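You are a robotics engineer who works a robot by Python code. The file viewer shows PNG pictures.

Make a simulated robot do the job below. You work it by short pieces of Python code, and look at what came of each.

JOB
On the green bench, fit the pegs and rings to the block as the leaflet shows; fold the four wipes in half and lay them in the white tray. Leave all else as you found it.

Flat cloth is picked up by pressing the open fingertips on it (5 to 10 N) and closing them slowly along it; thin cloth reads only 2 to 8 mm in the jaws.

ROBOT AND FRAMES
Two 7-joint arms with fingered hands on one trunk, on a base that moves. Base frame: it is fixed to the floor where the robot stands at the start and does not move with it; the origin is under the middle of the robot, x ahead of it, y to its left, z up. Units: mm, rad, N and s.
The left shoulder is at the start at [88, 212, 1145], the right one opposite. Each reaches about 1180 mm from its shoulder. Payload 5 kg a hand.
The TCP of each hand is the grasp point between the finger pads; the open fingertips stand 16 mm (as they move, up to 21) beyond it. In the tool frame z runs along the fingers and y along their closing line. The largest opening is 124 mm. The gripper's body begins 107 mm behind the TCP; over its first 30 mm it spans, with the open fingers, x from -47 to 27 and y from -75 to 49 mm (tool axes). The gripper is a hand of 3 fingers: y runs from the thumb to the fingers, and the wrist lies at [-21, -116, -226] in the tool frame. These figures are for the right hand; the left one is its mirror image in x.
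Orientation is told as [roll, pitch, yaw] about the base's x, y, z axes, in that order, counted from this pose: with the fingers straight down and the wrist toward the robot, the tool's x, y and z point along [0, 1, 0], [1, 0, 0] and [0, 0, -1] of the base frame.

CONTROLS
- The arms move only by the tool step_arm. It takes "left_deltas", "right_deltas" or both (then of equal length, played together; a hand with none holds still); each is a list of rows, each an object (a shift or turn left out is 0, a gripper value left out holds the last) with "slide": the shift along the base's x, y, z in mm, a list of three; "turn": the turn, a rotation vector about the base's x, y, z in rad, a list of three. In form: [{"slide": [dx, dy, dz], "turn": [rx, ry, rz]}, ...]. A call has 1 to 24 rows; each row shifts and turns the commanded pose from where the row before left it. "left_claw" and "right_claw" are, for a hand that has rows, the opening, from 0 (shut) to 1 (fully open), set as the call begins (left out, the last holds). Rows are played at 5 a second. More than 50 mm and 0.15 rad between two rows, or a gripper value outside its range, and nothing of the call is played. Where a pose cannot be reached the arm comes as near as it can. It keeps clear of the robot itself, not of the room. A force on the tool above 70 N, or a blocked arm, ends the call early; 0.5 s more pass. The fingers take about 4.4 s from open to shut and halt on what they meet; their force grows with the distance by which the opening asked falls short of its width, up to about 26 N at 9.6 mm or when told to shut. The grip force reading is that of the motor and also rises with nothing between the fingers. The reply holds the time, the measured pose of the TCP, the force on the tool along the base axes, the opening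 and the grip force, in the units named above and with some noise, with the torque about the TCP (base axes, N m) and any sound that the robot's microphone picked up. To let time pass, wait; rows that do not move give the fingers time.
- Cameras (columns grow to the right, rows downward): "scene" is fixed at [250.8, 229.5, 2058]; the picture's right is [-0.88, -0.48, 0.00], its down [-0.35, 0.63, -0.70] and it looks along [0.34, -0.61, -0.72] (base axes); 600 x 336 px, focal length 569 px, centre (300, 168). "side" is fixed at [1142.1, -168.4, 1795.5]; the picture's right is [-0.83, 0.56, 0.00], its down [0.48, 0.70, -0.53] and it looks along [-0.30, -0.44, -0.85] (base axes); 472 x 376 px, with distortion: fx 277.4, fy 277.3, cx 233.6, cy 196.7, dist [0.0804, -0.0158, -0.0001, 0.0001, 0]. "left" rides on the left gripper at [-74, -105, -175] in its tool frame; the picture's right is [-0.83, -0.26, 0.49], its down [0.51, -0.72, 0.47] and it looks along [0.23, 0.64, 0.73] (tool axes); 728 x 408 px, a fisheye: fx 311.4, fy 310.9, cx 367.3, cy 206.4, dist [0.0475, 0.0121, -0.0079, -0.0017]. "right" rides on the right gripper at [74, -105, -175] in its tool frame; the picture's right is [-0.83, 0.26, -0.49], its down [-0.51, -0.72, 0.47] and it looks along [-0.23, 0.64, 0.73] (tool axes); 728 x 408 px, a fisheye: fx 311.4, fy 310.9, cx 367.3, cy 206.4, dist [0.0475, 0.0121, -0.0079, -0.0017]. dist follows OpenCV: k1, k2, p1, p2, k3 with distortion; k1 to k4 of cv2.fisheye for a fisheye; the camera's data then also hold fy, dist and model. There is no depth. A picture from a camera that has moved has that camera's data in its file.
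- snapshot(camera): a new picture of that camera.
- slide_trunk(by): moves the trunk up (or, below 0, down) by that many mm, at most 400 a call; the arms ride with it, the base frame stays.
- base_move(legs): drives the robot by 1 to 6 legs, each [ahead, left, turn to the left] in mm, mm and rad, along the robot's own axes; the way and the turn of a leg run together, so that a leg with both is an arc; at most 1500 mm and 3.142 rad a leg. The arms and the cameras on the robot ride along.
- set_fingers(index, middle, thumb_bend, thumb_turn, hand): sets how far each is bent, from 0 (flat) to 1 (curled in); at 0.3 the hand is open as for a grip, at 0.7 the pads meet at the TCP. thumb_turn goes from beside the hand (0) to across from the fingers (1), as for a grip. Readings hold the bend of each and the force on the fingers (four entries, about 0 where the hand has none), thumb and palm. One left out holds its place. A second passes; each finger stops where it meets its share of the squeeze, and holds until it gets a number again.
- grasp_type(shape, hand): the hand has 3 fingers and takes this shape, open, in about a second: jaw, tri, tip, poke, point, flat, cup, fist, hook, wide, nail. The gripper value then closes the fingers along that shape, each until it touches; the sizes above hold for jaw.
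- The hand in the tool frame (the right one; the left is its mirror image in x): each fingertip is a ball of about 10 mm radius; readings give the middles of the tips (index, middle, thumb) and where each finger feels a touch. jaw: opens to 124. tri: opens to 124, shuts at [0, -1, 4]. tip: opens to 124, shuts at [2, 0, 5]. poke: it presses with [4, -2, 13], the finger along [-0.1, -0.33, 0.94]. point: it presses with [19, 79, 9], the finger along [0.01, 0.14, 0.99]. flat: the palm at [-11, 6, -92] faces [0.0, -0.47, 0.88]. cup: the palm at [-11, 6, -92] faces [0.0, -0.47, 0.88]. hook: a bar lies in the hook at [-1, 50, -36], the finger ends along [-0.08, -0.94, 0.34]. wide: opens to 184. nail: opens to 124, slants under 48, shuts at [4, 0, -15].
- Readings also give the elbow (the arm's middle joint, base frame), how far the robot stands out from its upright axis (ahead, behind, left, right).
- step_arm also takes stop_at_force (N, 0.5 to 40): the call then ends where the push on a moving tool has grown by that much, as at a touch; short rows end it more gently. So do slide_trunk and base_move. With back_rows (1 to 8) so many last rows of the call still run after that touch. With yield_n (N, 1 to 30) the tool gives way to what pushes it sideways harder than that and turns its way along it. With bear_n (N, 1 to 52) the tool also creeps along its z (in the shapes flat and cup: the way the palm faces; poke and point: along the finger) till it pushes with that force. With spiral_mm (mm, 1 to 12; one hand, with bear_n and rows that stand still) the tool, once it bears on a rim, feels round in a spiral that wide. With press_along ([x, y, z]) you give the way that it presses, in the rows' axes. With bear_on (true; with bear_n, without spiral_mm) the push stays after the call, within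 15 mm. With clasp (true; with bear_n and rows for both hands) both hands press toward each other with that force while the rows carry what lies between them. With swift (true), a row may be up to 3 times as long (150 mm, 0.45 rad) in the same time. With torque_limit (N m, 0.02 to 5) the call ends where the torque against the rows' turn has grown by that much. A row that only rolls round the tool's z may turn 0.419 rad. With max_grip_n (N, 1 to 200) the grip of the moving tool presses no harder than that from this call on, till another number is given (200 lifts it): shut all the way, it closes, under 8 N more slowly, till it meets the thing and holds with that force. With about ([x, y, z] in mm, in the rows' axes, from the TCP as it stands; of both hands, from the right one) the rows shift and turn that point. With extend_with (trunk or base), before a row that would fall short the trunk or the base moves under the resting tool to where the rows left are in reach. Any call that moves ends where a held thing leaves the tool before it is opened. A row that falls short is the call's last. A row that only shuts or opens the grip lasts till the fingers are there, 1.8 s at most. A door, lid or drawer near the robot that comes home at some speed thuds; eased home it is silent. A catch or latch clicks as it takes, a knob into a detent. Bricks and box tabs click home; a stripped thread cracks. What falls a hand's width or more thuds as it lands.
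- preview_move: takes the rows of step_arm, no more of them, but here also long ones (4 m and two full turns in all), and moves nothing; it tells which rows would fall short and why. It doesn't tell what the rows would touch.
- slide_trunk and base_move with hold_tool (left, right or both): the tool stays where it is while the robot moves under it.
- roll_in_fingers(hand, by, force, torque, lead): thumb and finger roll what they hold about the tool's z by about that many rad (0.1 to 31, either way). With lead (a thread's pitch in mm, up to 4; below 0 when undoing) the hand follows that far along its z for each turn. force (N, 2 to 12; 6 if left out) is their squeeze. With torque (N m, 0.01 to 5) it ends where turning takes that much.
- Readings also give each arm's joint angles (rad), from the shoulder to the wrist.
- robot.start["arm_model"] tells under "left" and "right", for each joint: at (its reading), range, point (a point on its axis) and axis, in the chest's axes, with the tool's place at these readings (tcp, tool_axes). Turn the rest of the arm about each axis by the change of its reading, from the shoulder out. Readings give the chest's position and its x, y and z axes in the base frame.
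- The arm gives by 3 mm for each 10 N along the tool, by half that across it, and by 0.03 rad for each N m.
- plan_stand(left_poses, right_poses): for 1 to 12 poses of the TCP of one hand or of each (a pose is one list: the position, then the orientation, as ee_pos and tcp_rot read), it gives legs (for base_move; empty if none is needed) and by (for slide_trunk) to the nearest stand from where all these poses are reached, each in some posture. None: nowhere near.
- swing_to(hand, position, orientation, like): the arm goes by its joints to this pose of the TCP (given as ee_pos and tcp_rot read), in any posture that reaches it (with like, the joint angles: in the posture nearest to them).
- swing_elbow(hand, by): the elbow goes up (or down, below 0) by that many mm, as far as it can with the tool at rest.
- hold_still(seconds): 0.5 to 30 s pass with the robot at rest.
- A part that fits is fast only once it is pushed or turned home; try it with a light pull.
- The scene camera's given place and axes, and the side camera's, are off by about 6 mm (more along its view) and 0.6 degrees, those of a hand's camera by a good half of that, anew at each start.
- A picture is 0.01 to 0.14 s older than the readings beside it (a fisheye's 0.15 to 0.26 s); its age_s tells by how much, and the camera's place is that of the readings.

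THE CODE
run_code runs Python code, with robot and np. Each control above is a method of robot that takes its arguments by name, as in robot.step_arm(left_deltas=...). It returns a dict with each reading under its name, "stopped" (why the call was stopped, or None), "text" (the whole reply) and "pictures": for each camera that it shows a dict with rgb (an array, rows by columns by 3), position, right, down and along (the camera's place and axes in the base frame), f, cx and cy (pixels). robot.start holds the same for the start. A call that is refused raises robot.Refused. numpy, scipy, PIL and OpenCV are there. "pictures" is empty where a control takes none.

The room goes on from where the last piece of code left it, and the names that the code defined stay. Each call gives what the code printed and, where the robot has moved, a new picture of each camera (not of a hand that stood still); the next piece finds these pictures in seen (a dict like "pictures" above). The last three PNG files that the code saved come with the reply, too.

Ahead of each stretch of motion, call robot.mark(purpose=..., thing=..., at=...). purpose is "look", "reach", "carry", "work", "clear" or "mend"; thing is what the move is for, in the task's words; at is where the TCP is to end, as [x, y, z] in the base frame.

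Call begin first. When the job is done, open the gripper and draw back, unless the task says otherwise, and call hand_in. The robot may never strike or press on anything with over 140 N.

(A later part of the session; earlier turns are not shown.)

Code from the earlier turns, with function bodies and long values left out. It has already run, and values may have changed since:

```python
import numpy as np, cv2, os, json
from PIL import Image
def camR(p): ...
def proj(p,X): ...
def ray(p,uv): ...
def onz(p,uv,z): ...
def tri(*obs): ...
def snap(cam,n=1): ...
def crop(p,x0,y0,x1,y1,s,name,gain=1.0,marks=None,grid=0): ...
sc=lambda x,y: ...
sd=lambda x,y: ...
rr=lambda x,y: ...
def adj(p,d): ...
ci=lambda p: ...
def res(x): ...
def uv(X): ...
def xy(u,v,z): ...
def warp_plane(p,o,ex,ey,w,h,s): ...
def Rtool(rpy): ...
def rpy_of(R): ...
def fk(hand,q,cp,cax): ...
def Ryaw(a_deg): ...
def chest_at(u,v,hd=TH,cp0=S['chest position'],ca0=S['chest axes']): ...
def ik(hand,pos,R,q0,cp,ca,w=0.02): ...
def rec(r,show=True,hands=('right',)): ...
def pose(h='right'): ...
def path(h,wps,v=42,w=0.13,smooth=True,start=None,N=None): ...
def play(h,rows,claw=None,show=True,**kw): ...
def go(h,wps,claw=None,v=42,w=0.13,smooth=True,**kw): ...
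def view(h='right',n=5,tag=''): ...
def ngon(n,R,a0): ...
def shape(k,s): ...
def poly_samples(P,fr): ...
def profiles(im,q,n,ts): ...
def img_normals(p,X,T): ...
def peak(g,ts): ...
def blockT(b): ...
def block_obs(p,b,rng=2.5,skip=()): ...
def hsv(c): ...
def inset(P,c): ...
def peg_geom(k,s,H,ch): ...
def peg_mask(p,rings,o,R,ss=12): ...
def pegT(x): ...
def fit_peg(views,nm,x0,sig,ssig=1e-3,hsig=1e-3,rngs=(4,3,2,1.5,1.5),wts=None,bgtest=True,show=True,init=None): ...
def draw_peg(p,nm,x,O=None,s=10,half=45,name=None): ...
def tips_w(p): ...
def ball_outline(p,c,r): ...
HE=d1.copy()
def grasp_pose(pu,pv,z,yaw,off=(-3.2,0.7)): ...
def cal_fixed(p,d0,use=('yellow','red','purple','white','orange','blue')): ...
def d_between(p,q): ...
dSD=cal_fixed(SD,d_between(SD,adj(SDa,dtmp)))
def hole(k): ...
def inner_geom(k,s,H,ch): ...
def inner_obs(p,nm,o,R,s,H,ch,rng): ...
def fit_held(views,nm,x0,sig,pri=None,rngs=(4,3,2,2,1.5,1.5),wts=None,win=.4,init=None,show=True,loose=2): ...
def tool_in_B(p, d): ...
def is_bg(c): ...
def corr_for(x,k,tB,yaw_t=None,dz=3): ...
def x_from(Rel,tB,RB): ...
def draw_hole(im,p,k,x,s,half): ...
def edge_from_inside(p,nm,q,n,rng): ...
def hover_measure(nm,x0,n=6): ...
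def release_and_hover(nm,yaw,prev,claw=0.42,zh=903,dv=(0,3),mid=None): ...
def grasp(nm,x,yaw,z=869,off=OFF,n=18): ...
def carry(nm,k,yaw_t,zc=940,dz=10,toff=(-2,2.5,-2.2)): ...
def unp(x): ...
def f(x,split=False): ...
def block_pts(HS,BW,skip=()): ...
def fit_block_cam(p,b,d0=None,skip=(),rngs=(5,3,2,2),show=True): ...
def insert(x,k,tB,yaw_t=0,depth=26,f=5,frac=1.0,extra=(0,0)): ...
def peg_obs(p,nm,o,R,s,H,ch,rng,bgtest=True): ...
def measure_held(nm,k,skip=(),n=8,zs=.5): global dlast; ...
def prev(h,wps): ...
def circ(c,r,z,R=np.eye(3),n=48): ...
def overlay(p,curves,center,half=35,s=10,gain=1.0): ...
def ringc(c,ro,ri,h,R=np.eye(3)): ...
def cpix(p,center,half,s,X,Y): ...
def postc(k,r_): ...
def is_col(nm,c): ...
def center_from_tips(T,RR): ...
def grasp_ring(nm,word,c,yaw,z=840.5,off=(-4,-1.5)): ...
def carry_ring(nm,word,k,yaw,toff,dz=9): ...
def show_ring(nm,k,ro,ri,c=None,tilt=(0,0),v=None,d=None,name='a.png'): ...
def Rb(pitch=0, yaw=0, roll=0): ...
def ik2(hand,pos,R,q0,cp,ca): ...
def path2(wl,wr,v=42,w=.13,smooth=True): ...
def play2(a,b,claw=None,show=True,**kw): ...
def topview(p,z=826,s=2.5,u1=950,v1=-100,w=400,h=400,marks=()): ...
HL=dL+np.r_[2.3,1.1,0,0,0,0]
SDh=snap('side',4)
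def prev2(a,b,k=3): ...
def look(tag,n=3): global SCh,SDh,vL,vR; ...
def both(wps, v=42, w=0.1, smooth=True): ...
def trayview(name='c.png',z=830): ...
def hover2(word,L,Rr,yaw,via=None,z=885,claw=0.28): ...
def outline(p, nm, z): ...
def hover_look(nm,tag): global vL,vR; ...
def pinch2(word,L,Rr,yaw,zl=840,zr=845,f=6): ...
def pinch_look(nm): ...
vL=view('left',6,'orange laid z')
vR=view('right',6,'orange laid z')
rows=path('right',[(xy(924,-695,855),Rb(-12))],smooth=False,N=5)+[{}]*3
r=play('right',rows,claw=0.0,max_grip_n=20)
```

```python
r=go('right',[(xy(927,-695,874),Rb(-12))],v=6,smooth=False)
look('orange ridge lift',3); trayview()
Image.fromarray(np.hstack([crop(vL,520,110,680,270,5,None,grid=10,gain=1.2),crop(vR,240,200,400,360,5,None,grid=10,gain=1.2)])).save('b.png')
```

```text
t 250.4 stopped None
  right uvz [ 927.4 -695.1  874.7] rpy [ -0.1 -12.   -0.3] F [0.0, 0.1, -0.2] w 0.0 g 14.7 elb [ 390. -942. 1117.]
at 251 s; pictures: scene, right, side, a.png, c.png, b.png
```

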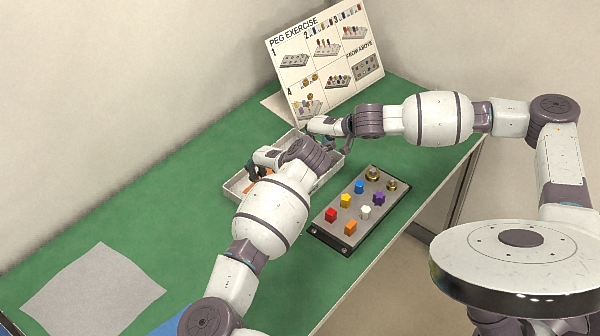

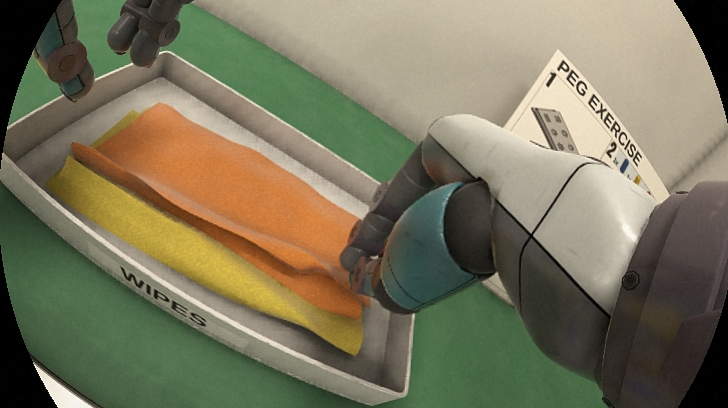

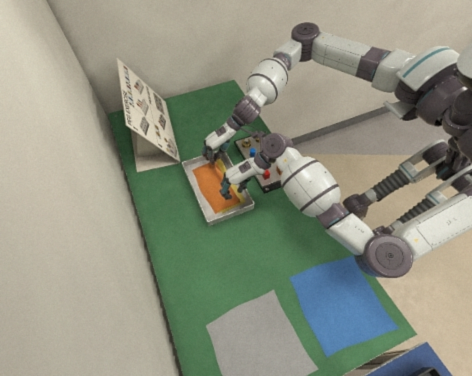

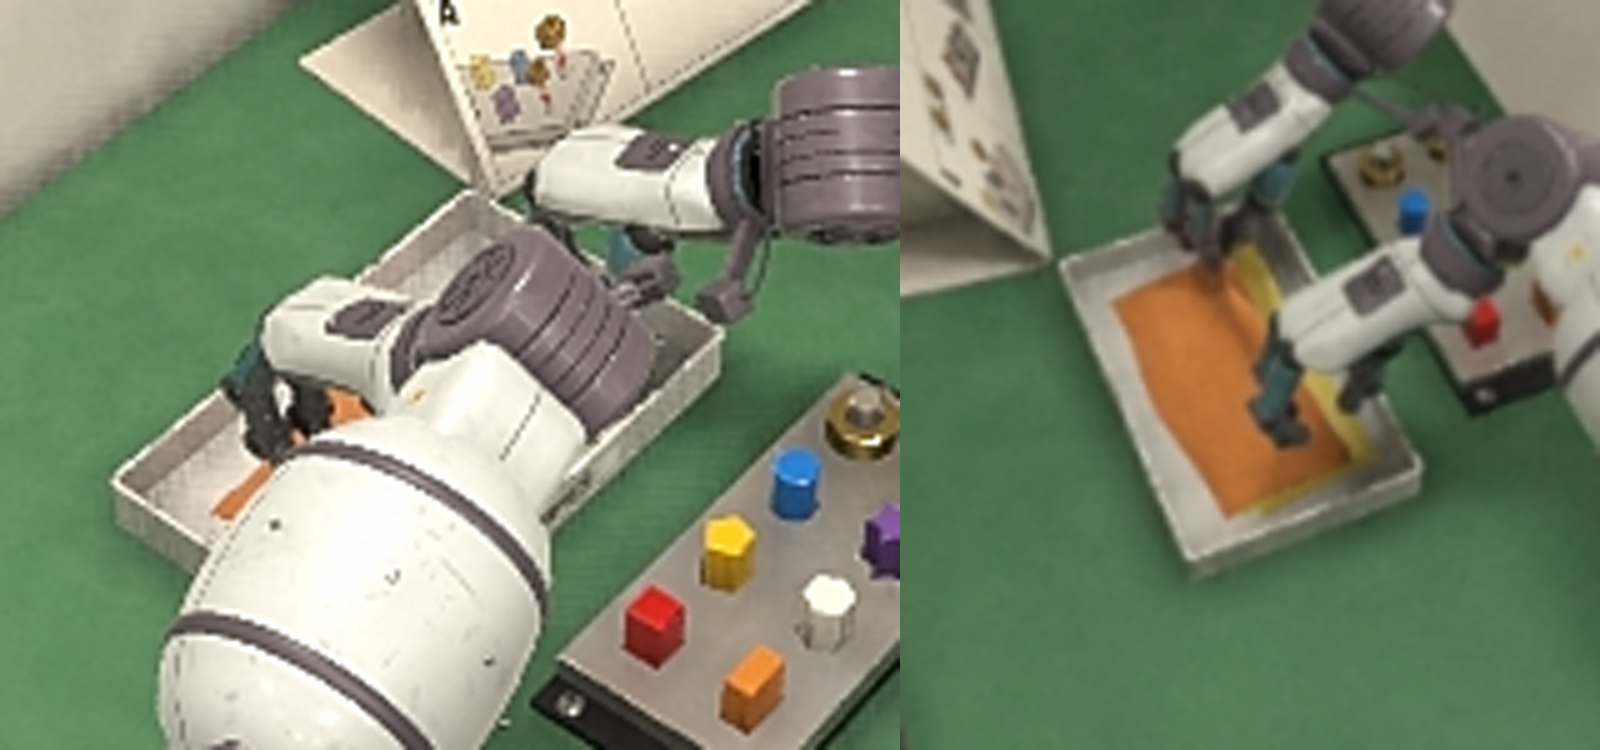

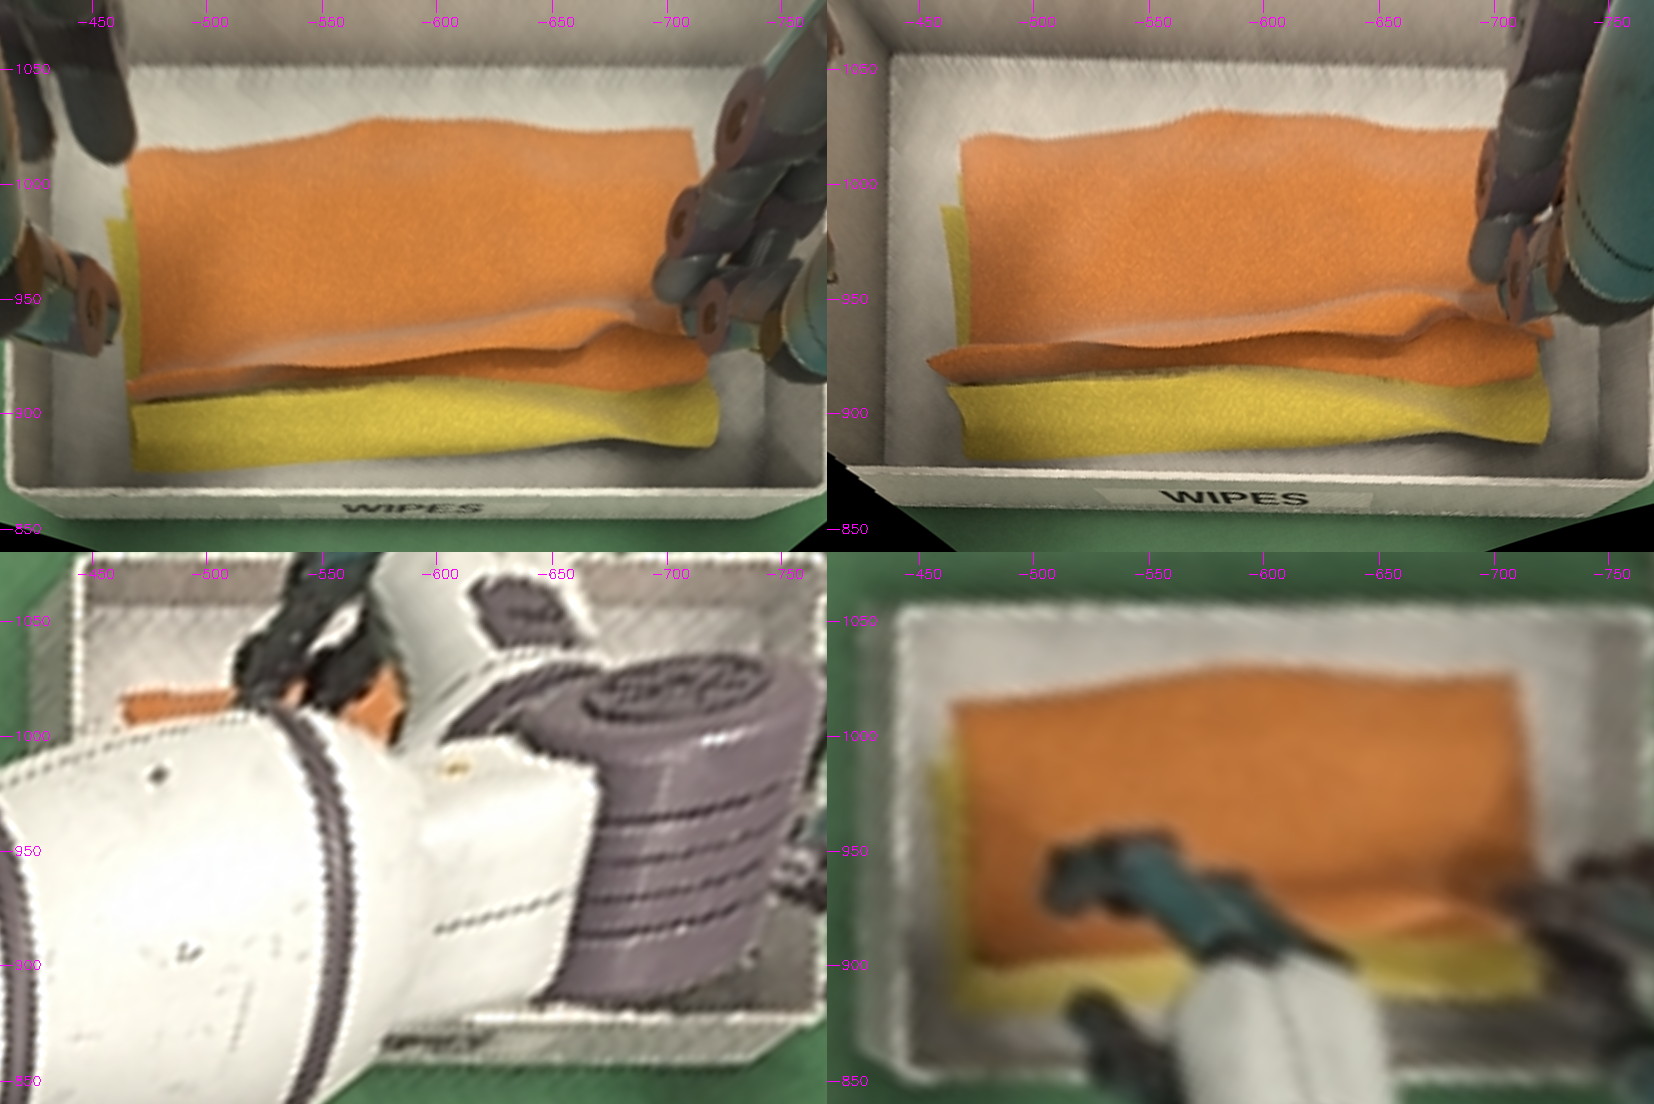

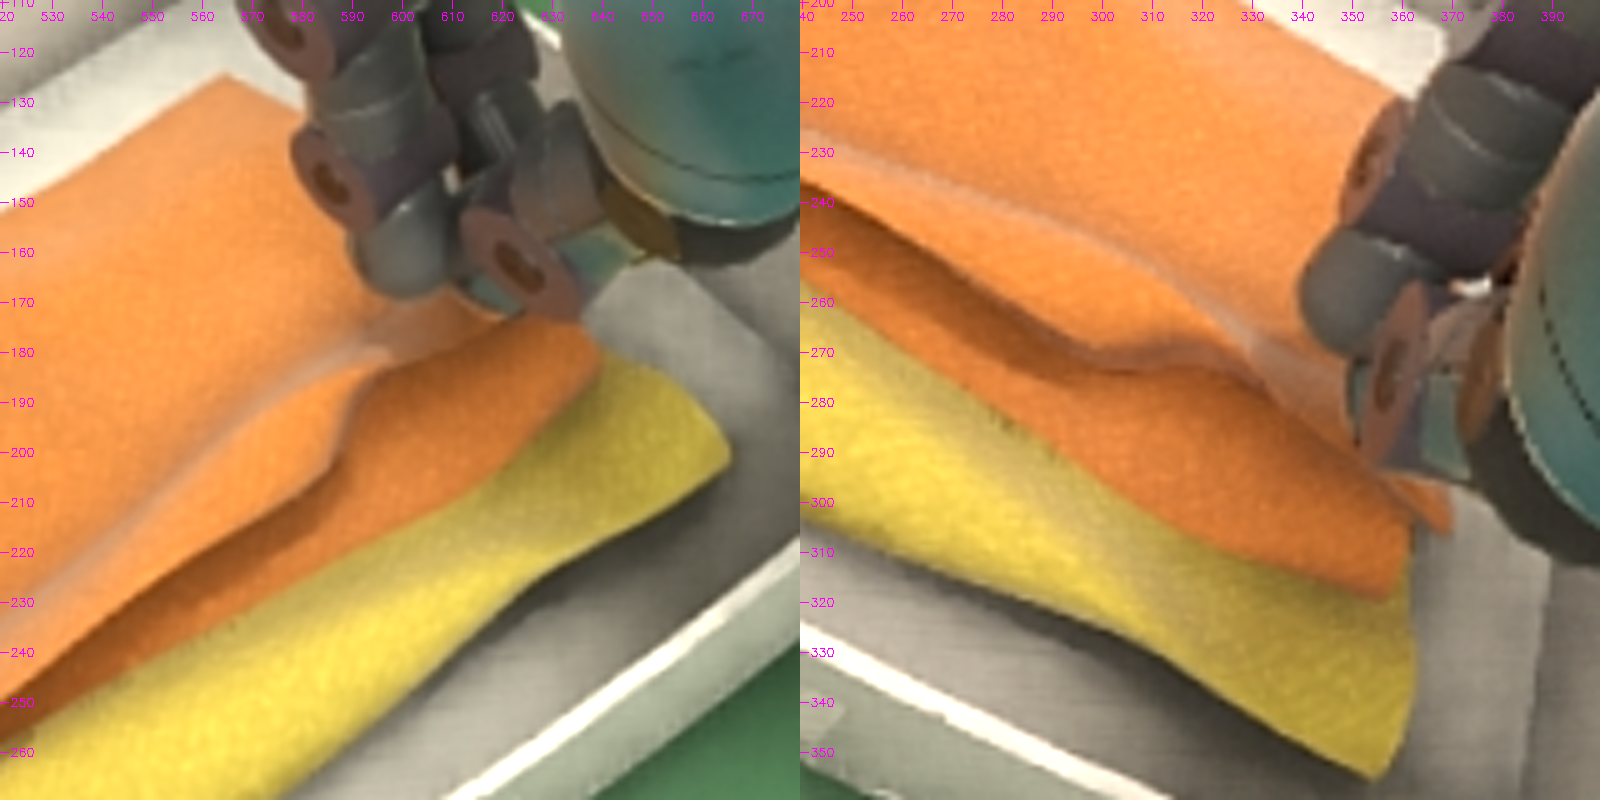

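```python
AL,AR=adj(vL,HL),adj(vR,HE); AS=adj(SDh,dSD)
for nm,l,r_ in [('kink',(586,202),(300,272.5)),('notch',(596,183.5),(324,271.5)),('lower lip end',(640,181),(357.5,319)),('yellow end',(666,202),(355,355.5))]:
    X,e=tri((AL,l),(AR,r_)); print(nm,np.round(uv(X),1),e)
for z in (840,848,856):
    print(z,np.round(uv(onz(AR,(370,305),z)),1) if True else '')
ims=[]
for z in (838,846,854):
    ims.append(np.hstack([topview(AL,z=z-3,u1=970,v1=-580,w=170,h=100,s=4.5),topview(AR,z=z,u1=970,v1=-580,w=170,h=100,s=4.5)]))
Image.fromarray(np.vstack(ims)).save('a.png')
```

```text
kink [ 927.3 -660.7  833.1] [1.8, 1.8]
notch [ 931.  -675.1  843.2] [1.7, 1.7]
lower lip end [ 917.9 -717.8  825.5] [1.6, 1.6]
yellow end [ 889.1 -723.5  821.5] [2.1, 2.1]
840 [[ 926.6 -720.3  840. ]]
848 [[ 920.7 -716.   848. ]]
856 [[ 914.7 -711.8  856. ]]
at 251 s; pictures: a.png
```

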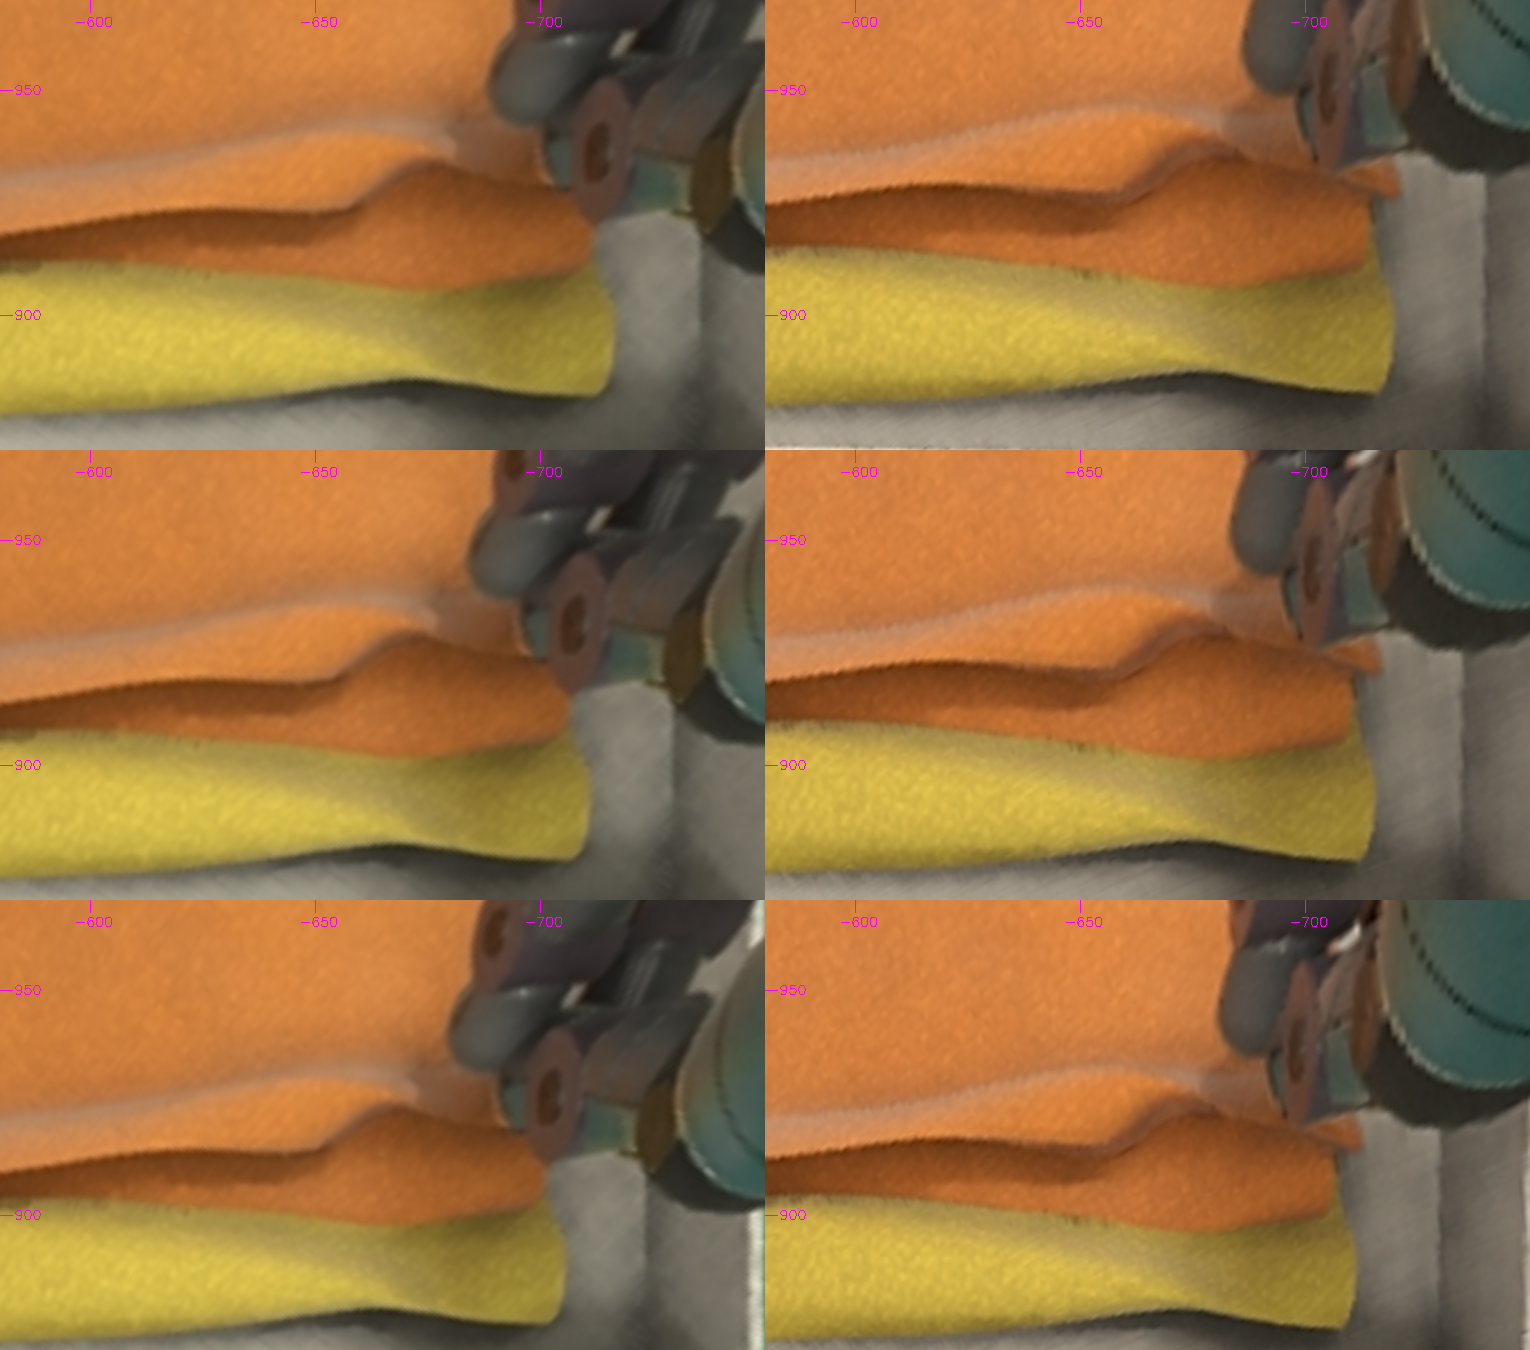

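```python
robot.mark(purpose='mend',thing='orange wipe',at=list(xy(931,-691,852)))
rows=path('right',[(xy(932,-691,872),Rb(-4))],smooth=False,N=5)
r=play('right',rows,claw=0.24,show=False)
r=go('right',[(xy(933,-691,852),Rb(-4))],v=5,smooth=False,stop_at_force=2.5)
look('orange prepinch2',2)
im1=np.hstack([crop(vL,520,110,680,270,5,None,grid=10,gain=1.2),crop(vR,240,200,400,360,5,None,grid=10,gain=1.2)])
Image.fromarray(im1).save('b.png')
```

```text
t 253.6 stopped None
  right uvz [ 933.3 -690.9  851.6] rpy [-0.3 -4.   0.1] F [-0.1, 0.0, -0.2] w 30.9 g 0.1 elb [ 419. -928. 1115.]
at 254 s; pictures: scene, right, side, a.png, b.png
```

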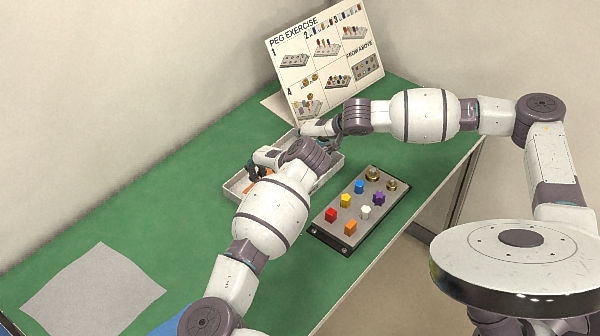

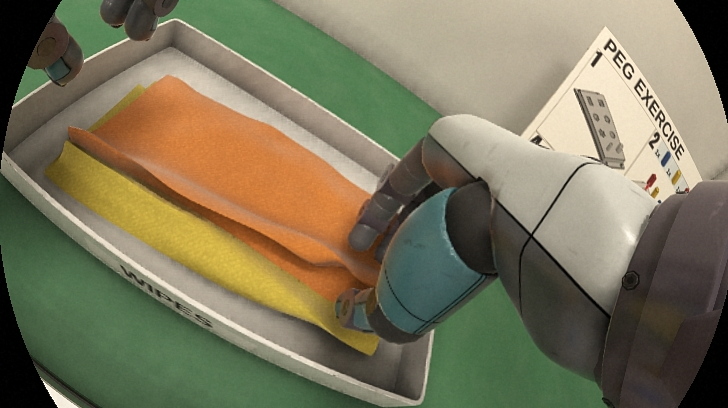

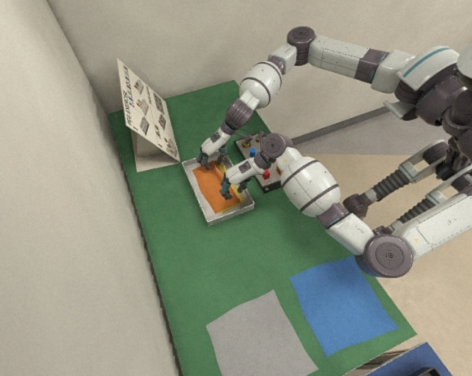

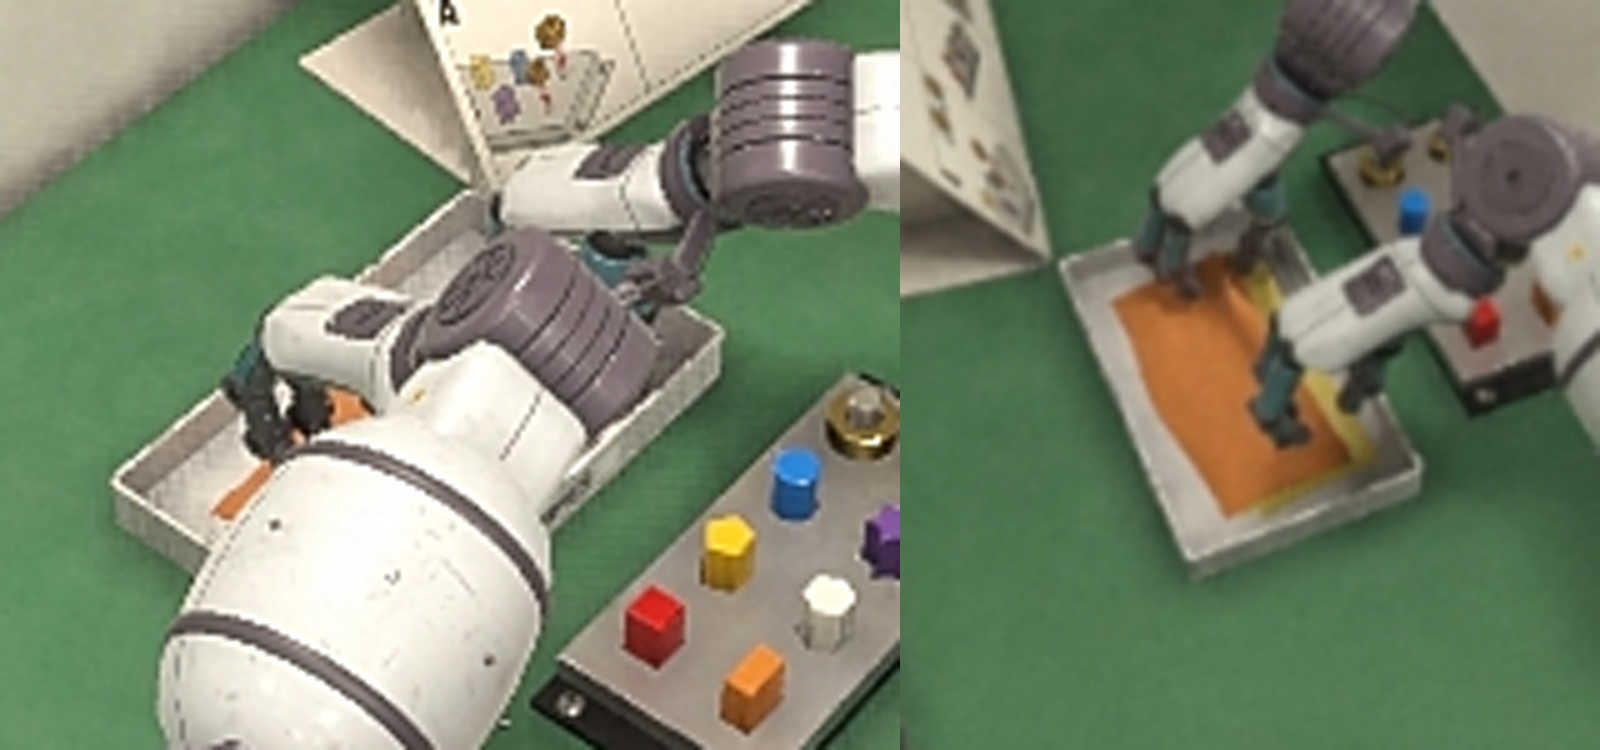

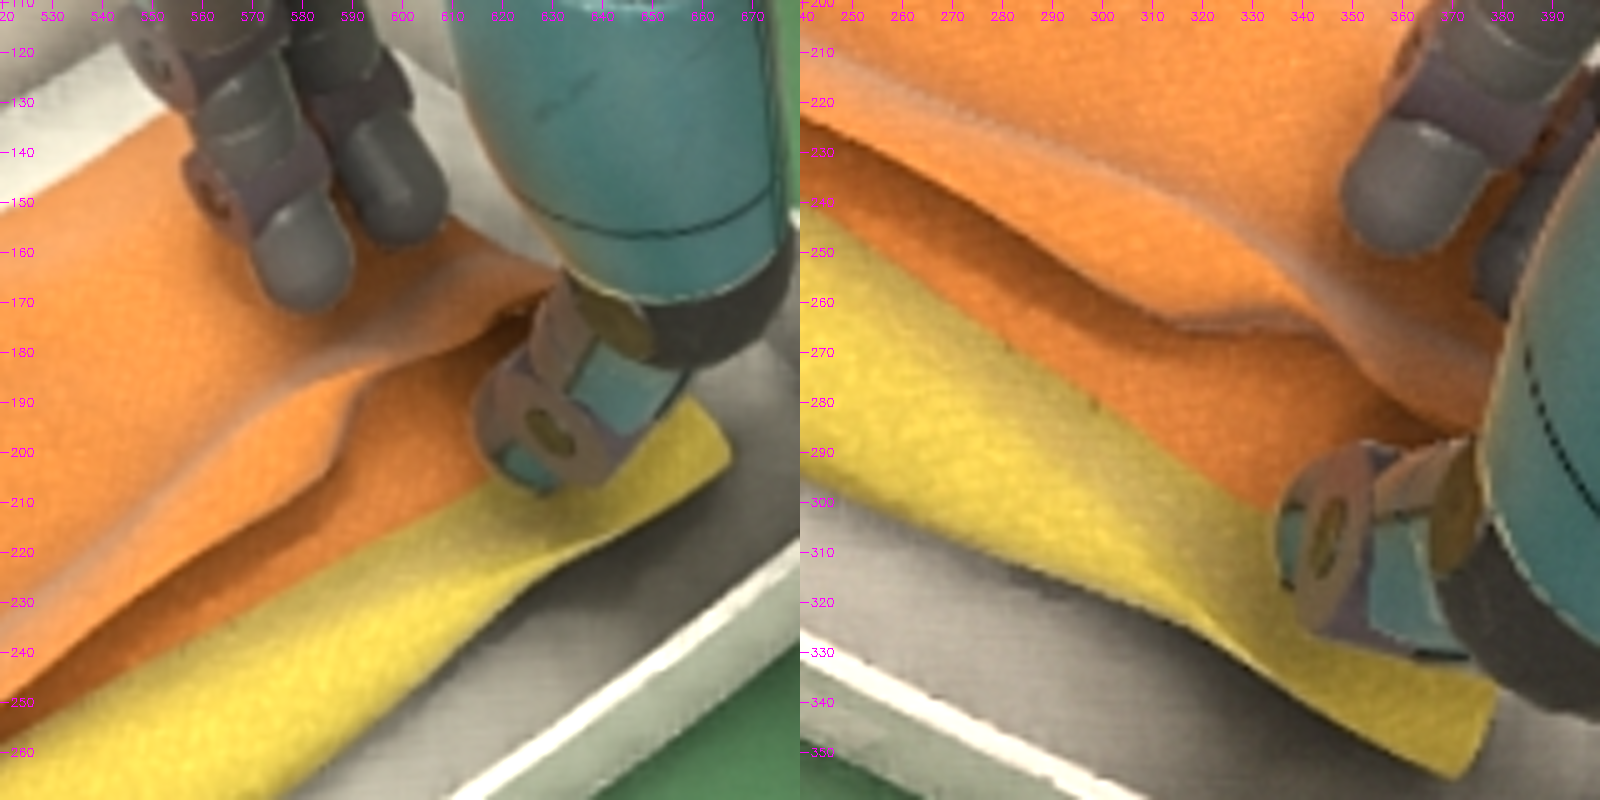

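```python
rows=path('right',[(xy(933,-691,850),Rb(-4))],smooth=False,N=2)+[{}]*6
r=play('right',rows,claw=0.0,max_grip_n=20)
print(r['right_fingertips'],r['right_finger forces'])
r=go('right',[(xy(934,-692,868),Rb(-6))],v=5,smooth=False)
look('orange ridge lift2',3); trayview()
Image.fromarray(np.hstack([crop(vL,520,110,680,270,5,None,grid=10,gain=1.2),crop(vR,240,200,400,360,5,None,grid=10,gain=1.2)])).save('b.png')
```

```text
t 255.6 stopped None
  right uvz [ 933.2 -690.5  850.8] rpy [ 0.1 -3.7  0.1] F [0.1, 0.2, 1.6] w 0.0 g 20.2 elb [ 419. -928. 1114.]
[[7.8, 6.2, 6.0], [-16.2, 1.5, 4.7], [1.3, -11.2, 3.9]] [0.0, 0.1, 0.1, 0.0, 0.1, 0.0]
t 257.1 stopped None
  right uvz [ 933.5 -692.1  867.6] rpy [-0.2 -6.  -0. ] F [0.0, -0.1, 0.3] w 0.0 g 20.0 elb [ 413. -932. 1121.]
at 257 s; pictures: scene, right, side, a.png, c.png, b.png
```

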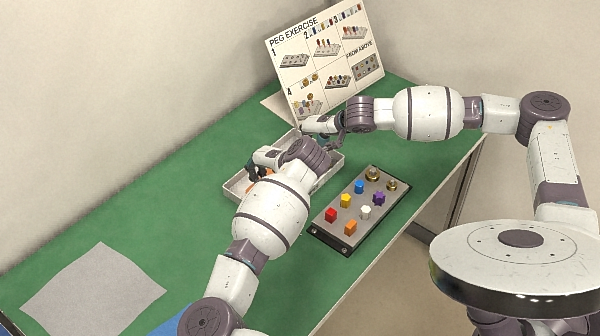

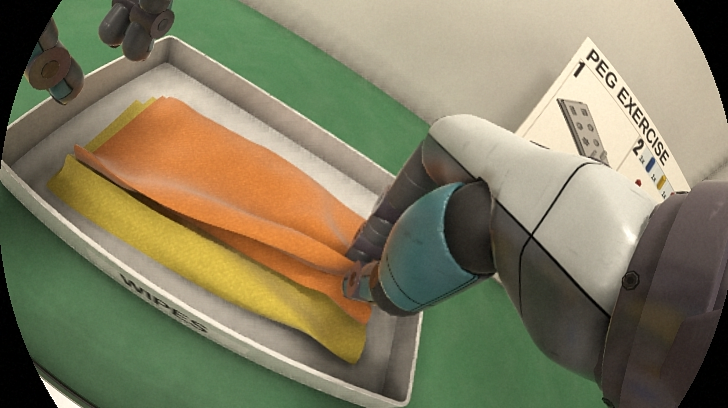

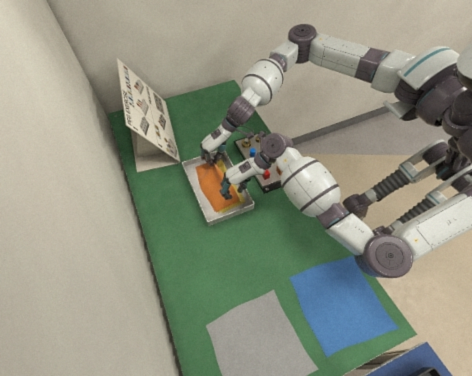

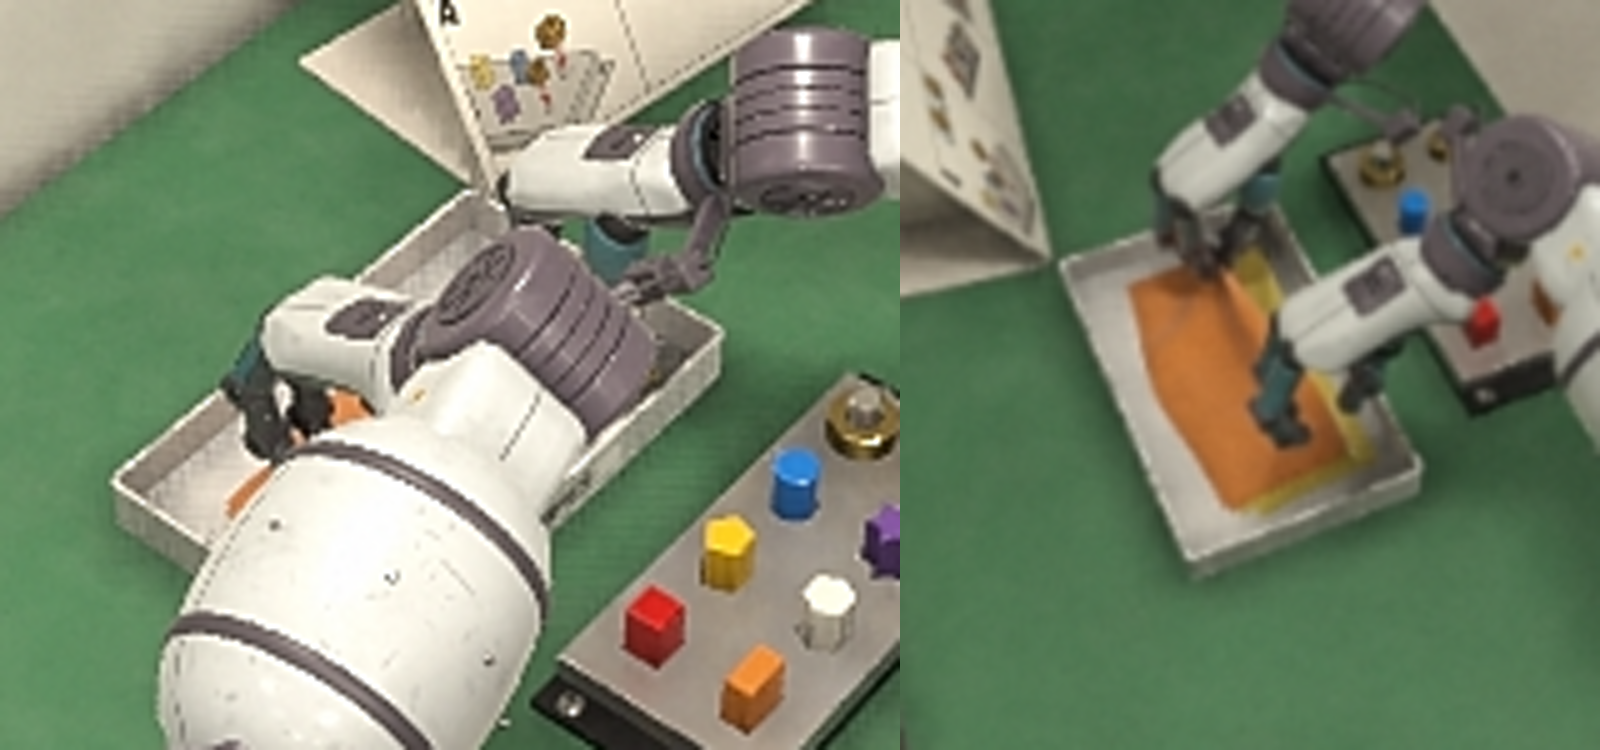

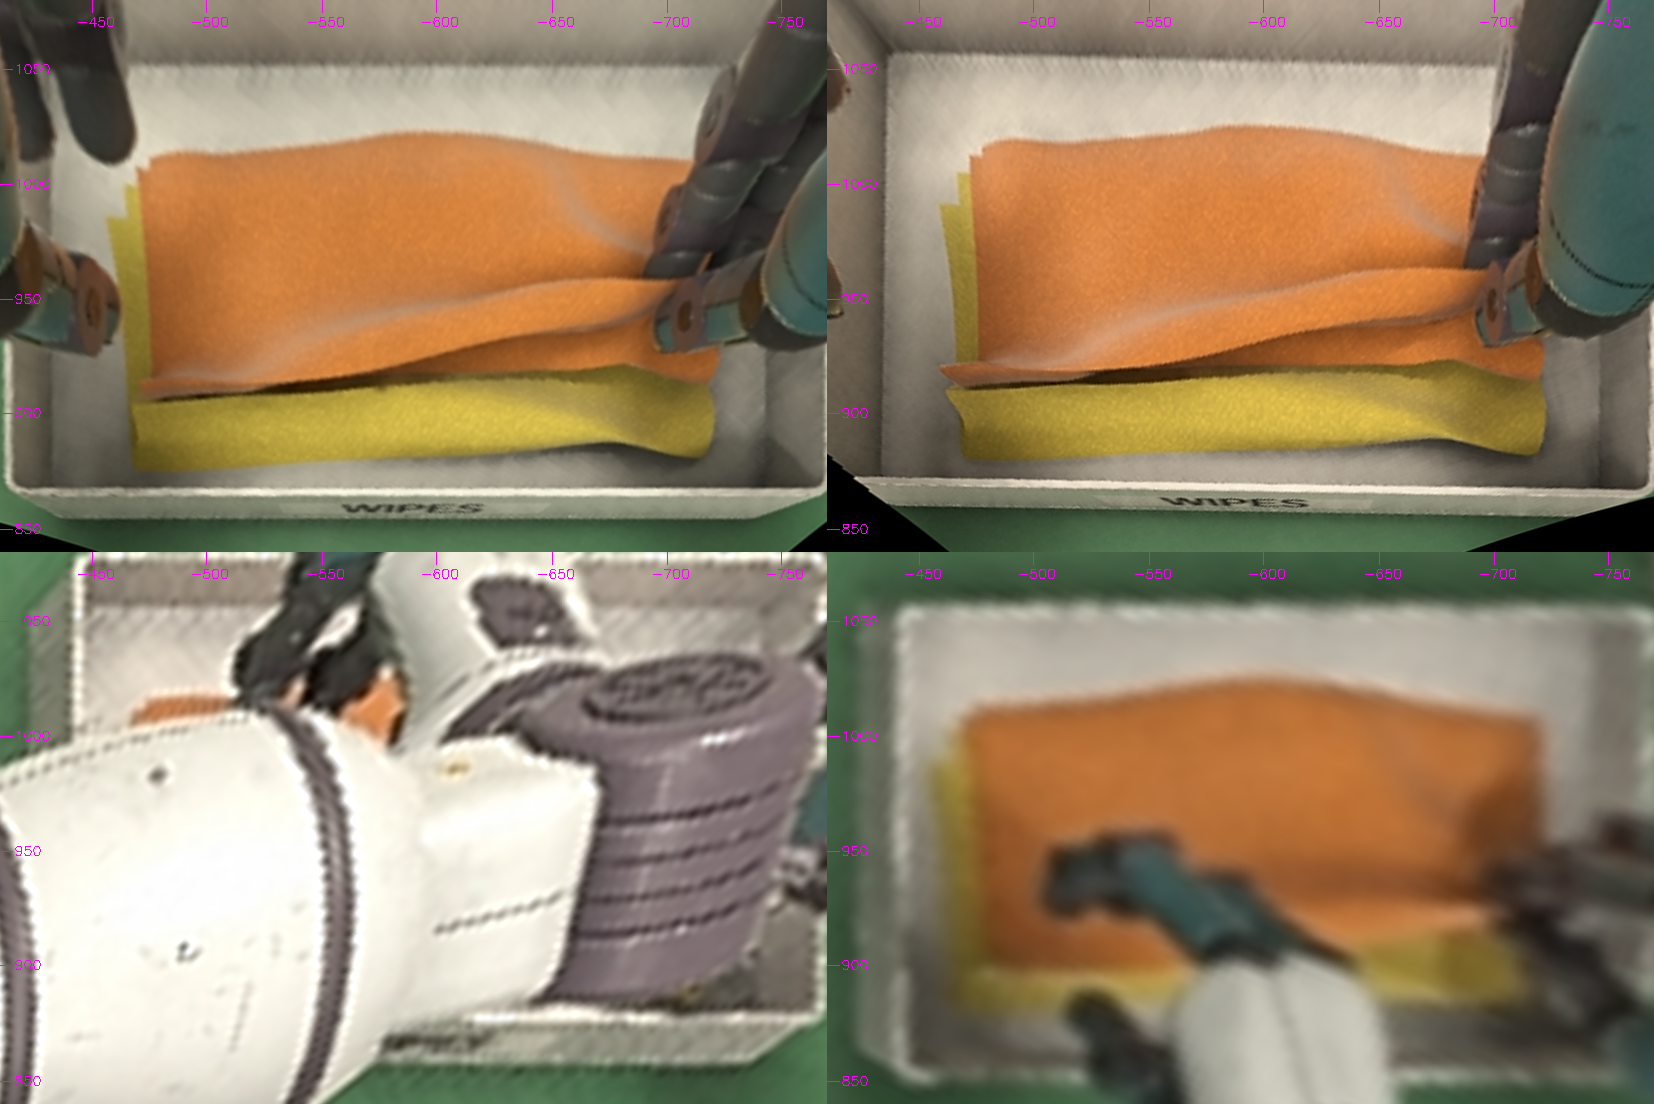

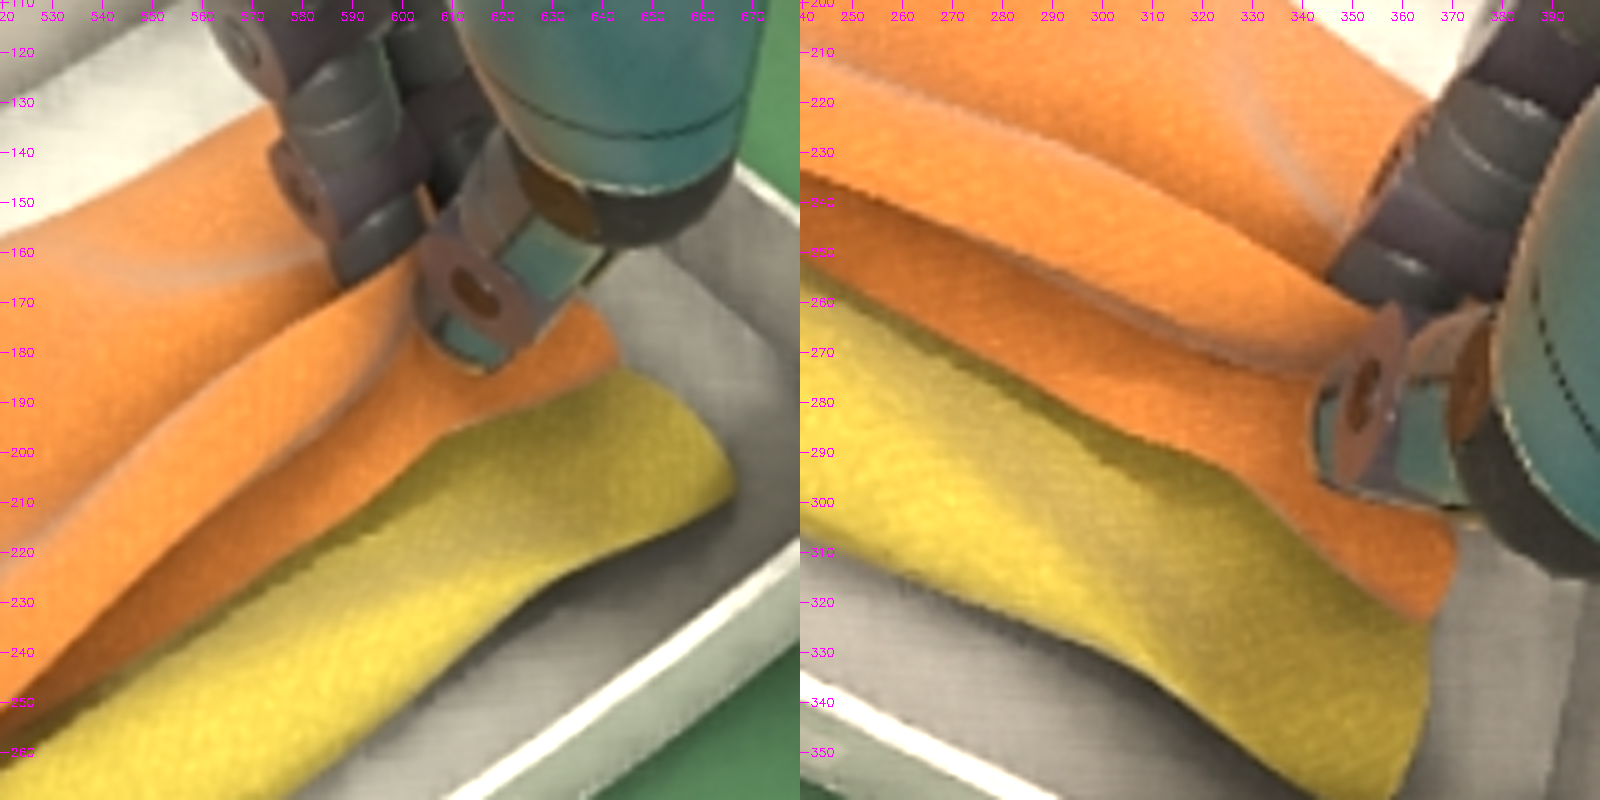

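```python
r=go('right',[(xy(936,-690,892),Rb(-10))],v=6,smooth=False)
look('orange ridge lift3',3); trayview()
Image.fromarray(np.hstack([crop(vL,520,110,680,270,5,None,grid=10,gain=1.2),crop(vR,240,200,400,360,5,None,grid=10,gain=1.2)])).save('b.png')
```

```text
t 258.7 stopped None
  right uvz [ 936.2 -689.8  891.8] rpy [  0.4 -10.2  -0.1] F [0.0, -0.4, -0.3] w 0.0 g 19.6 elb [ 402. -938. 1122.]
at 259 s; pictures: scene, right, side, a.png, c.png, b.png
```

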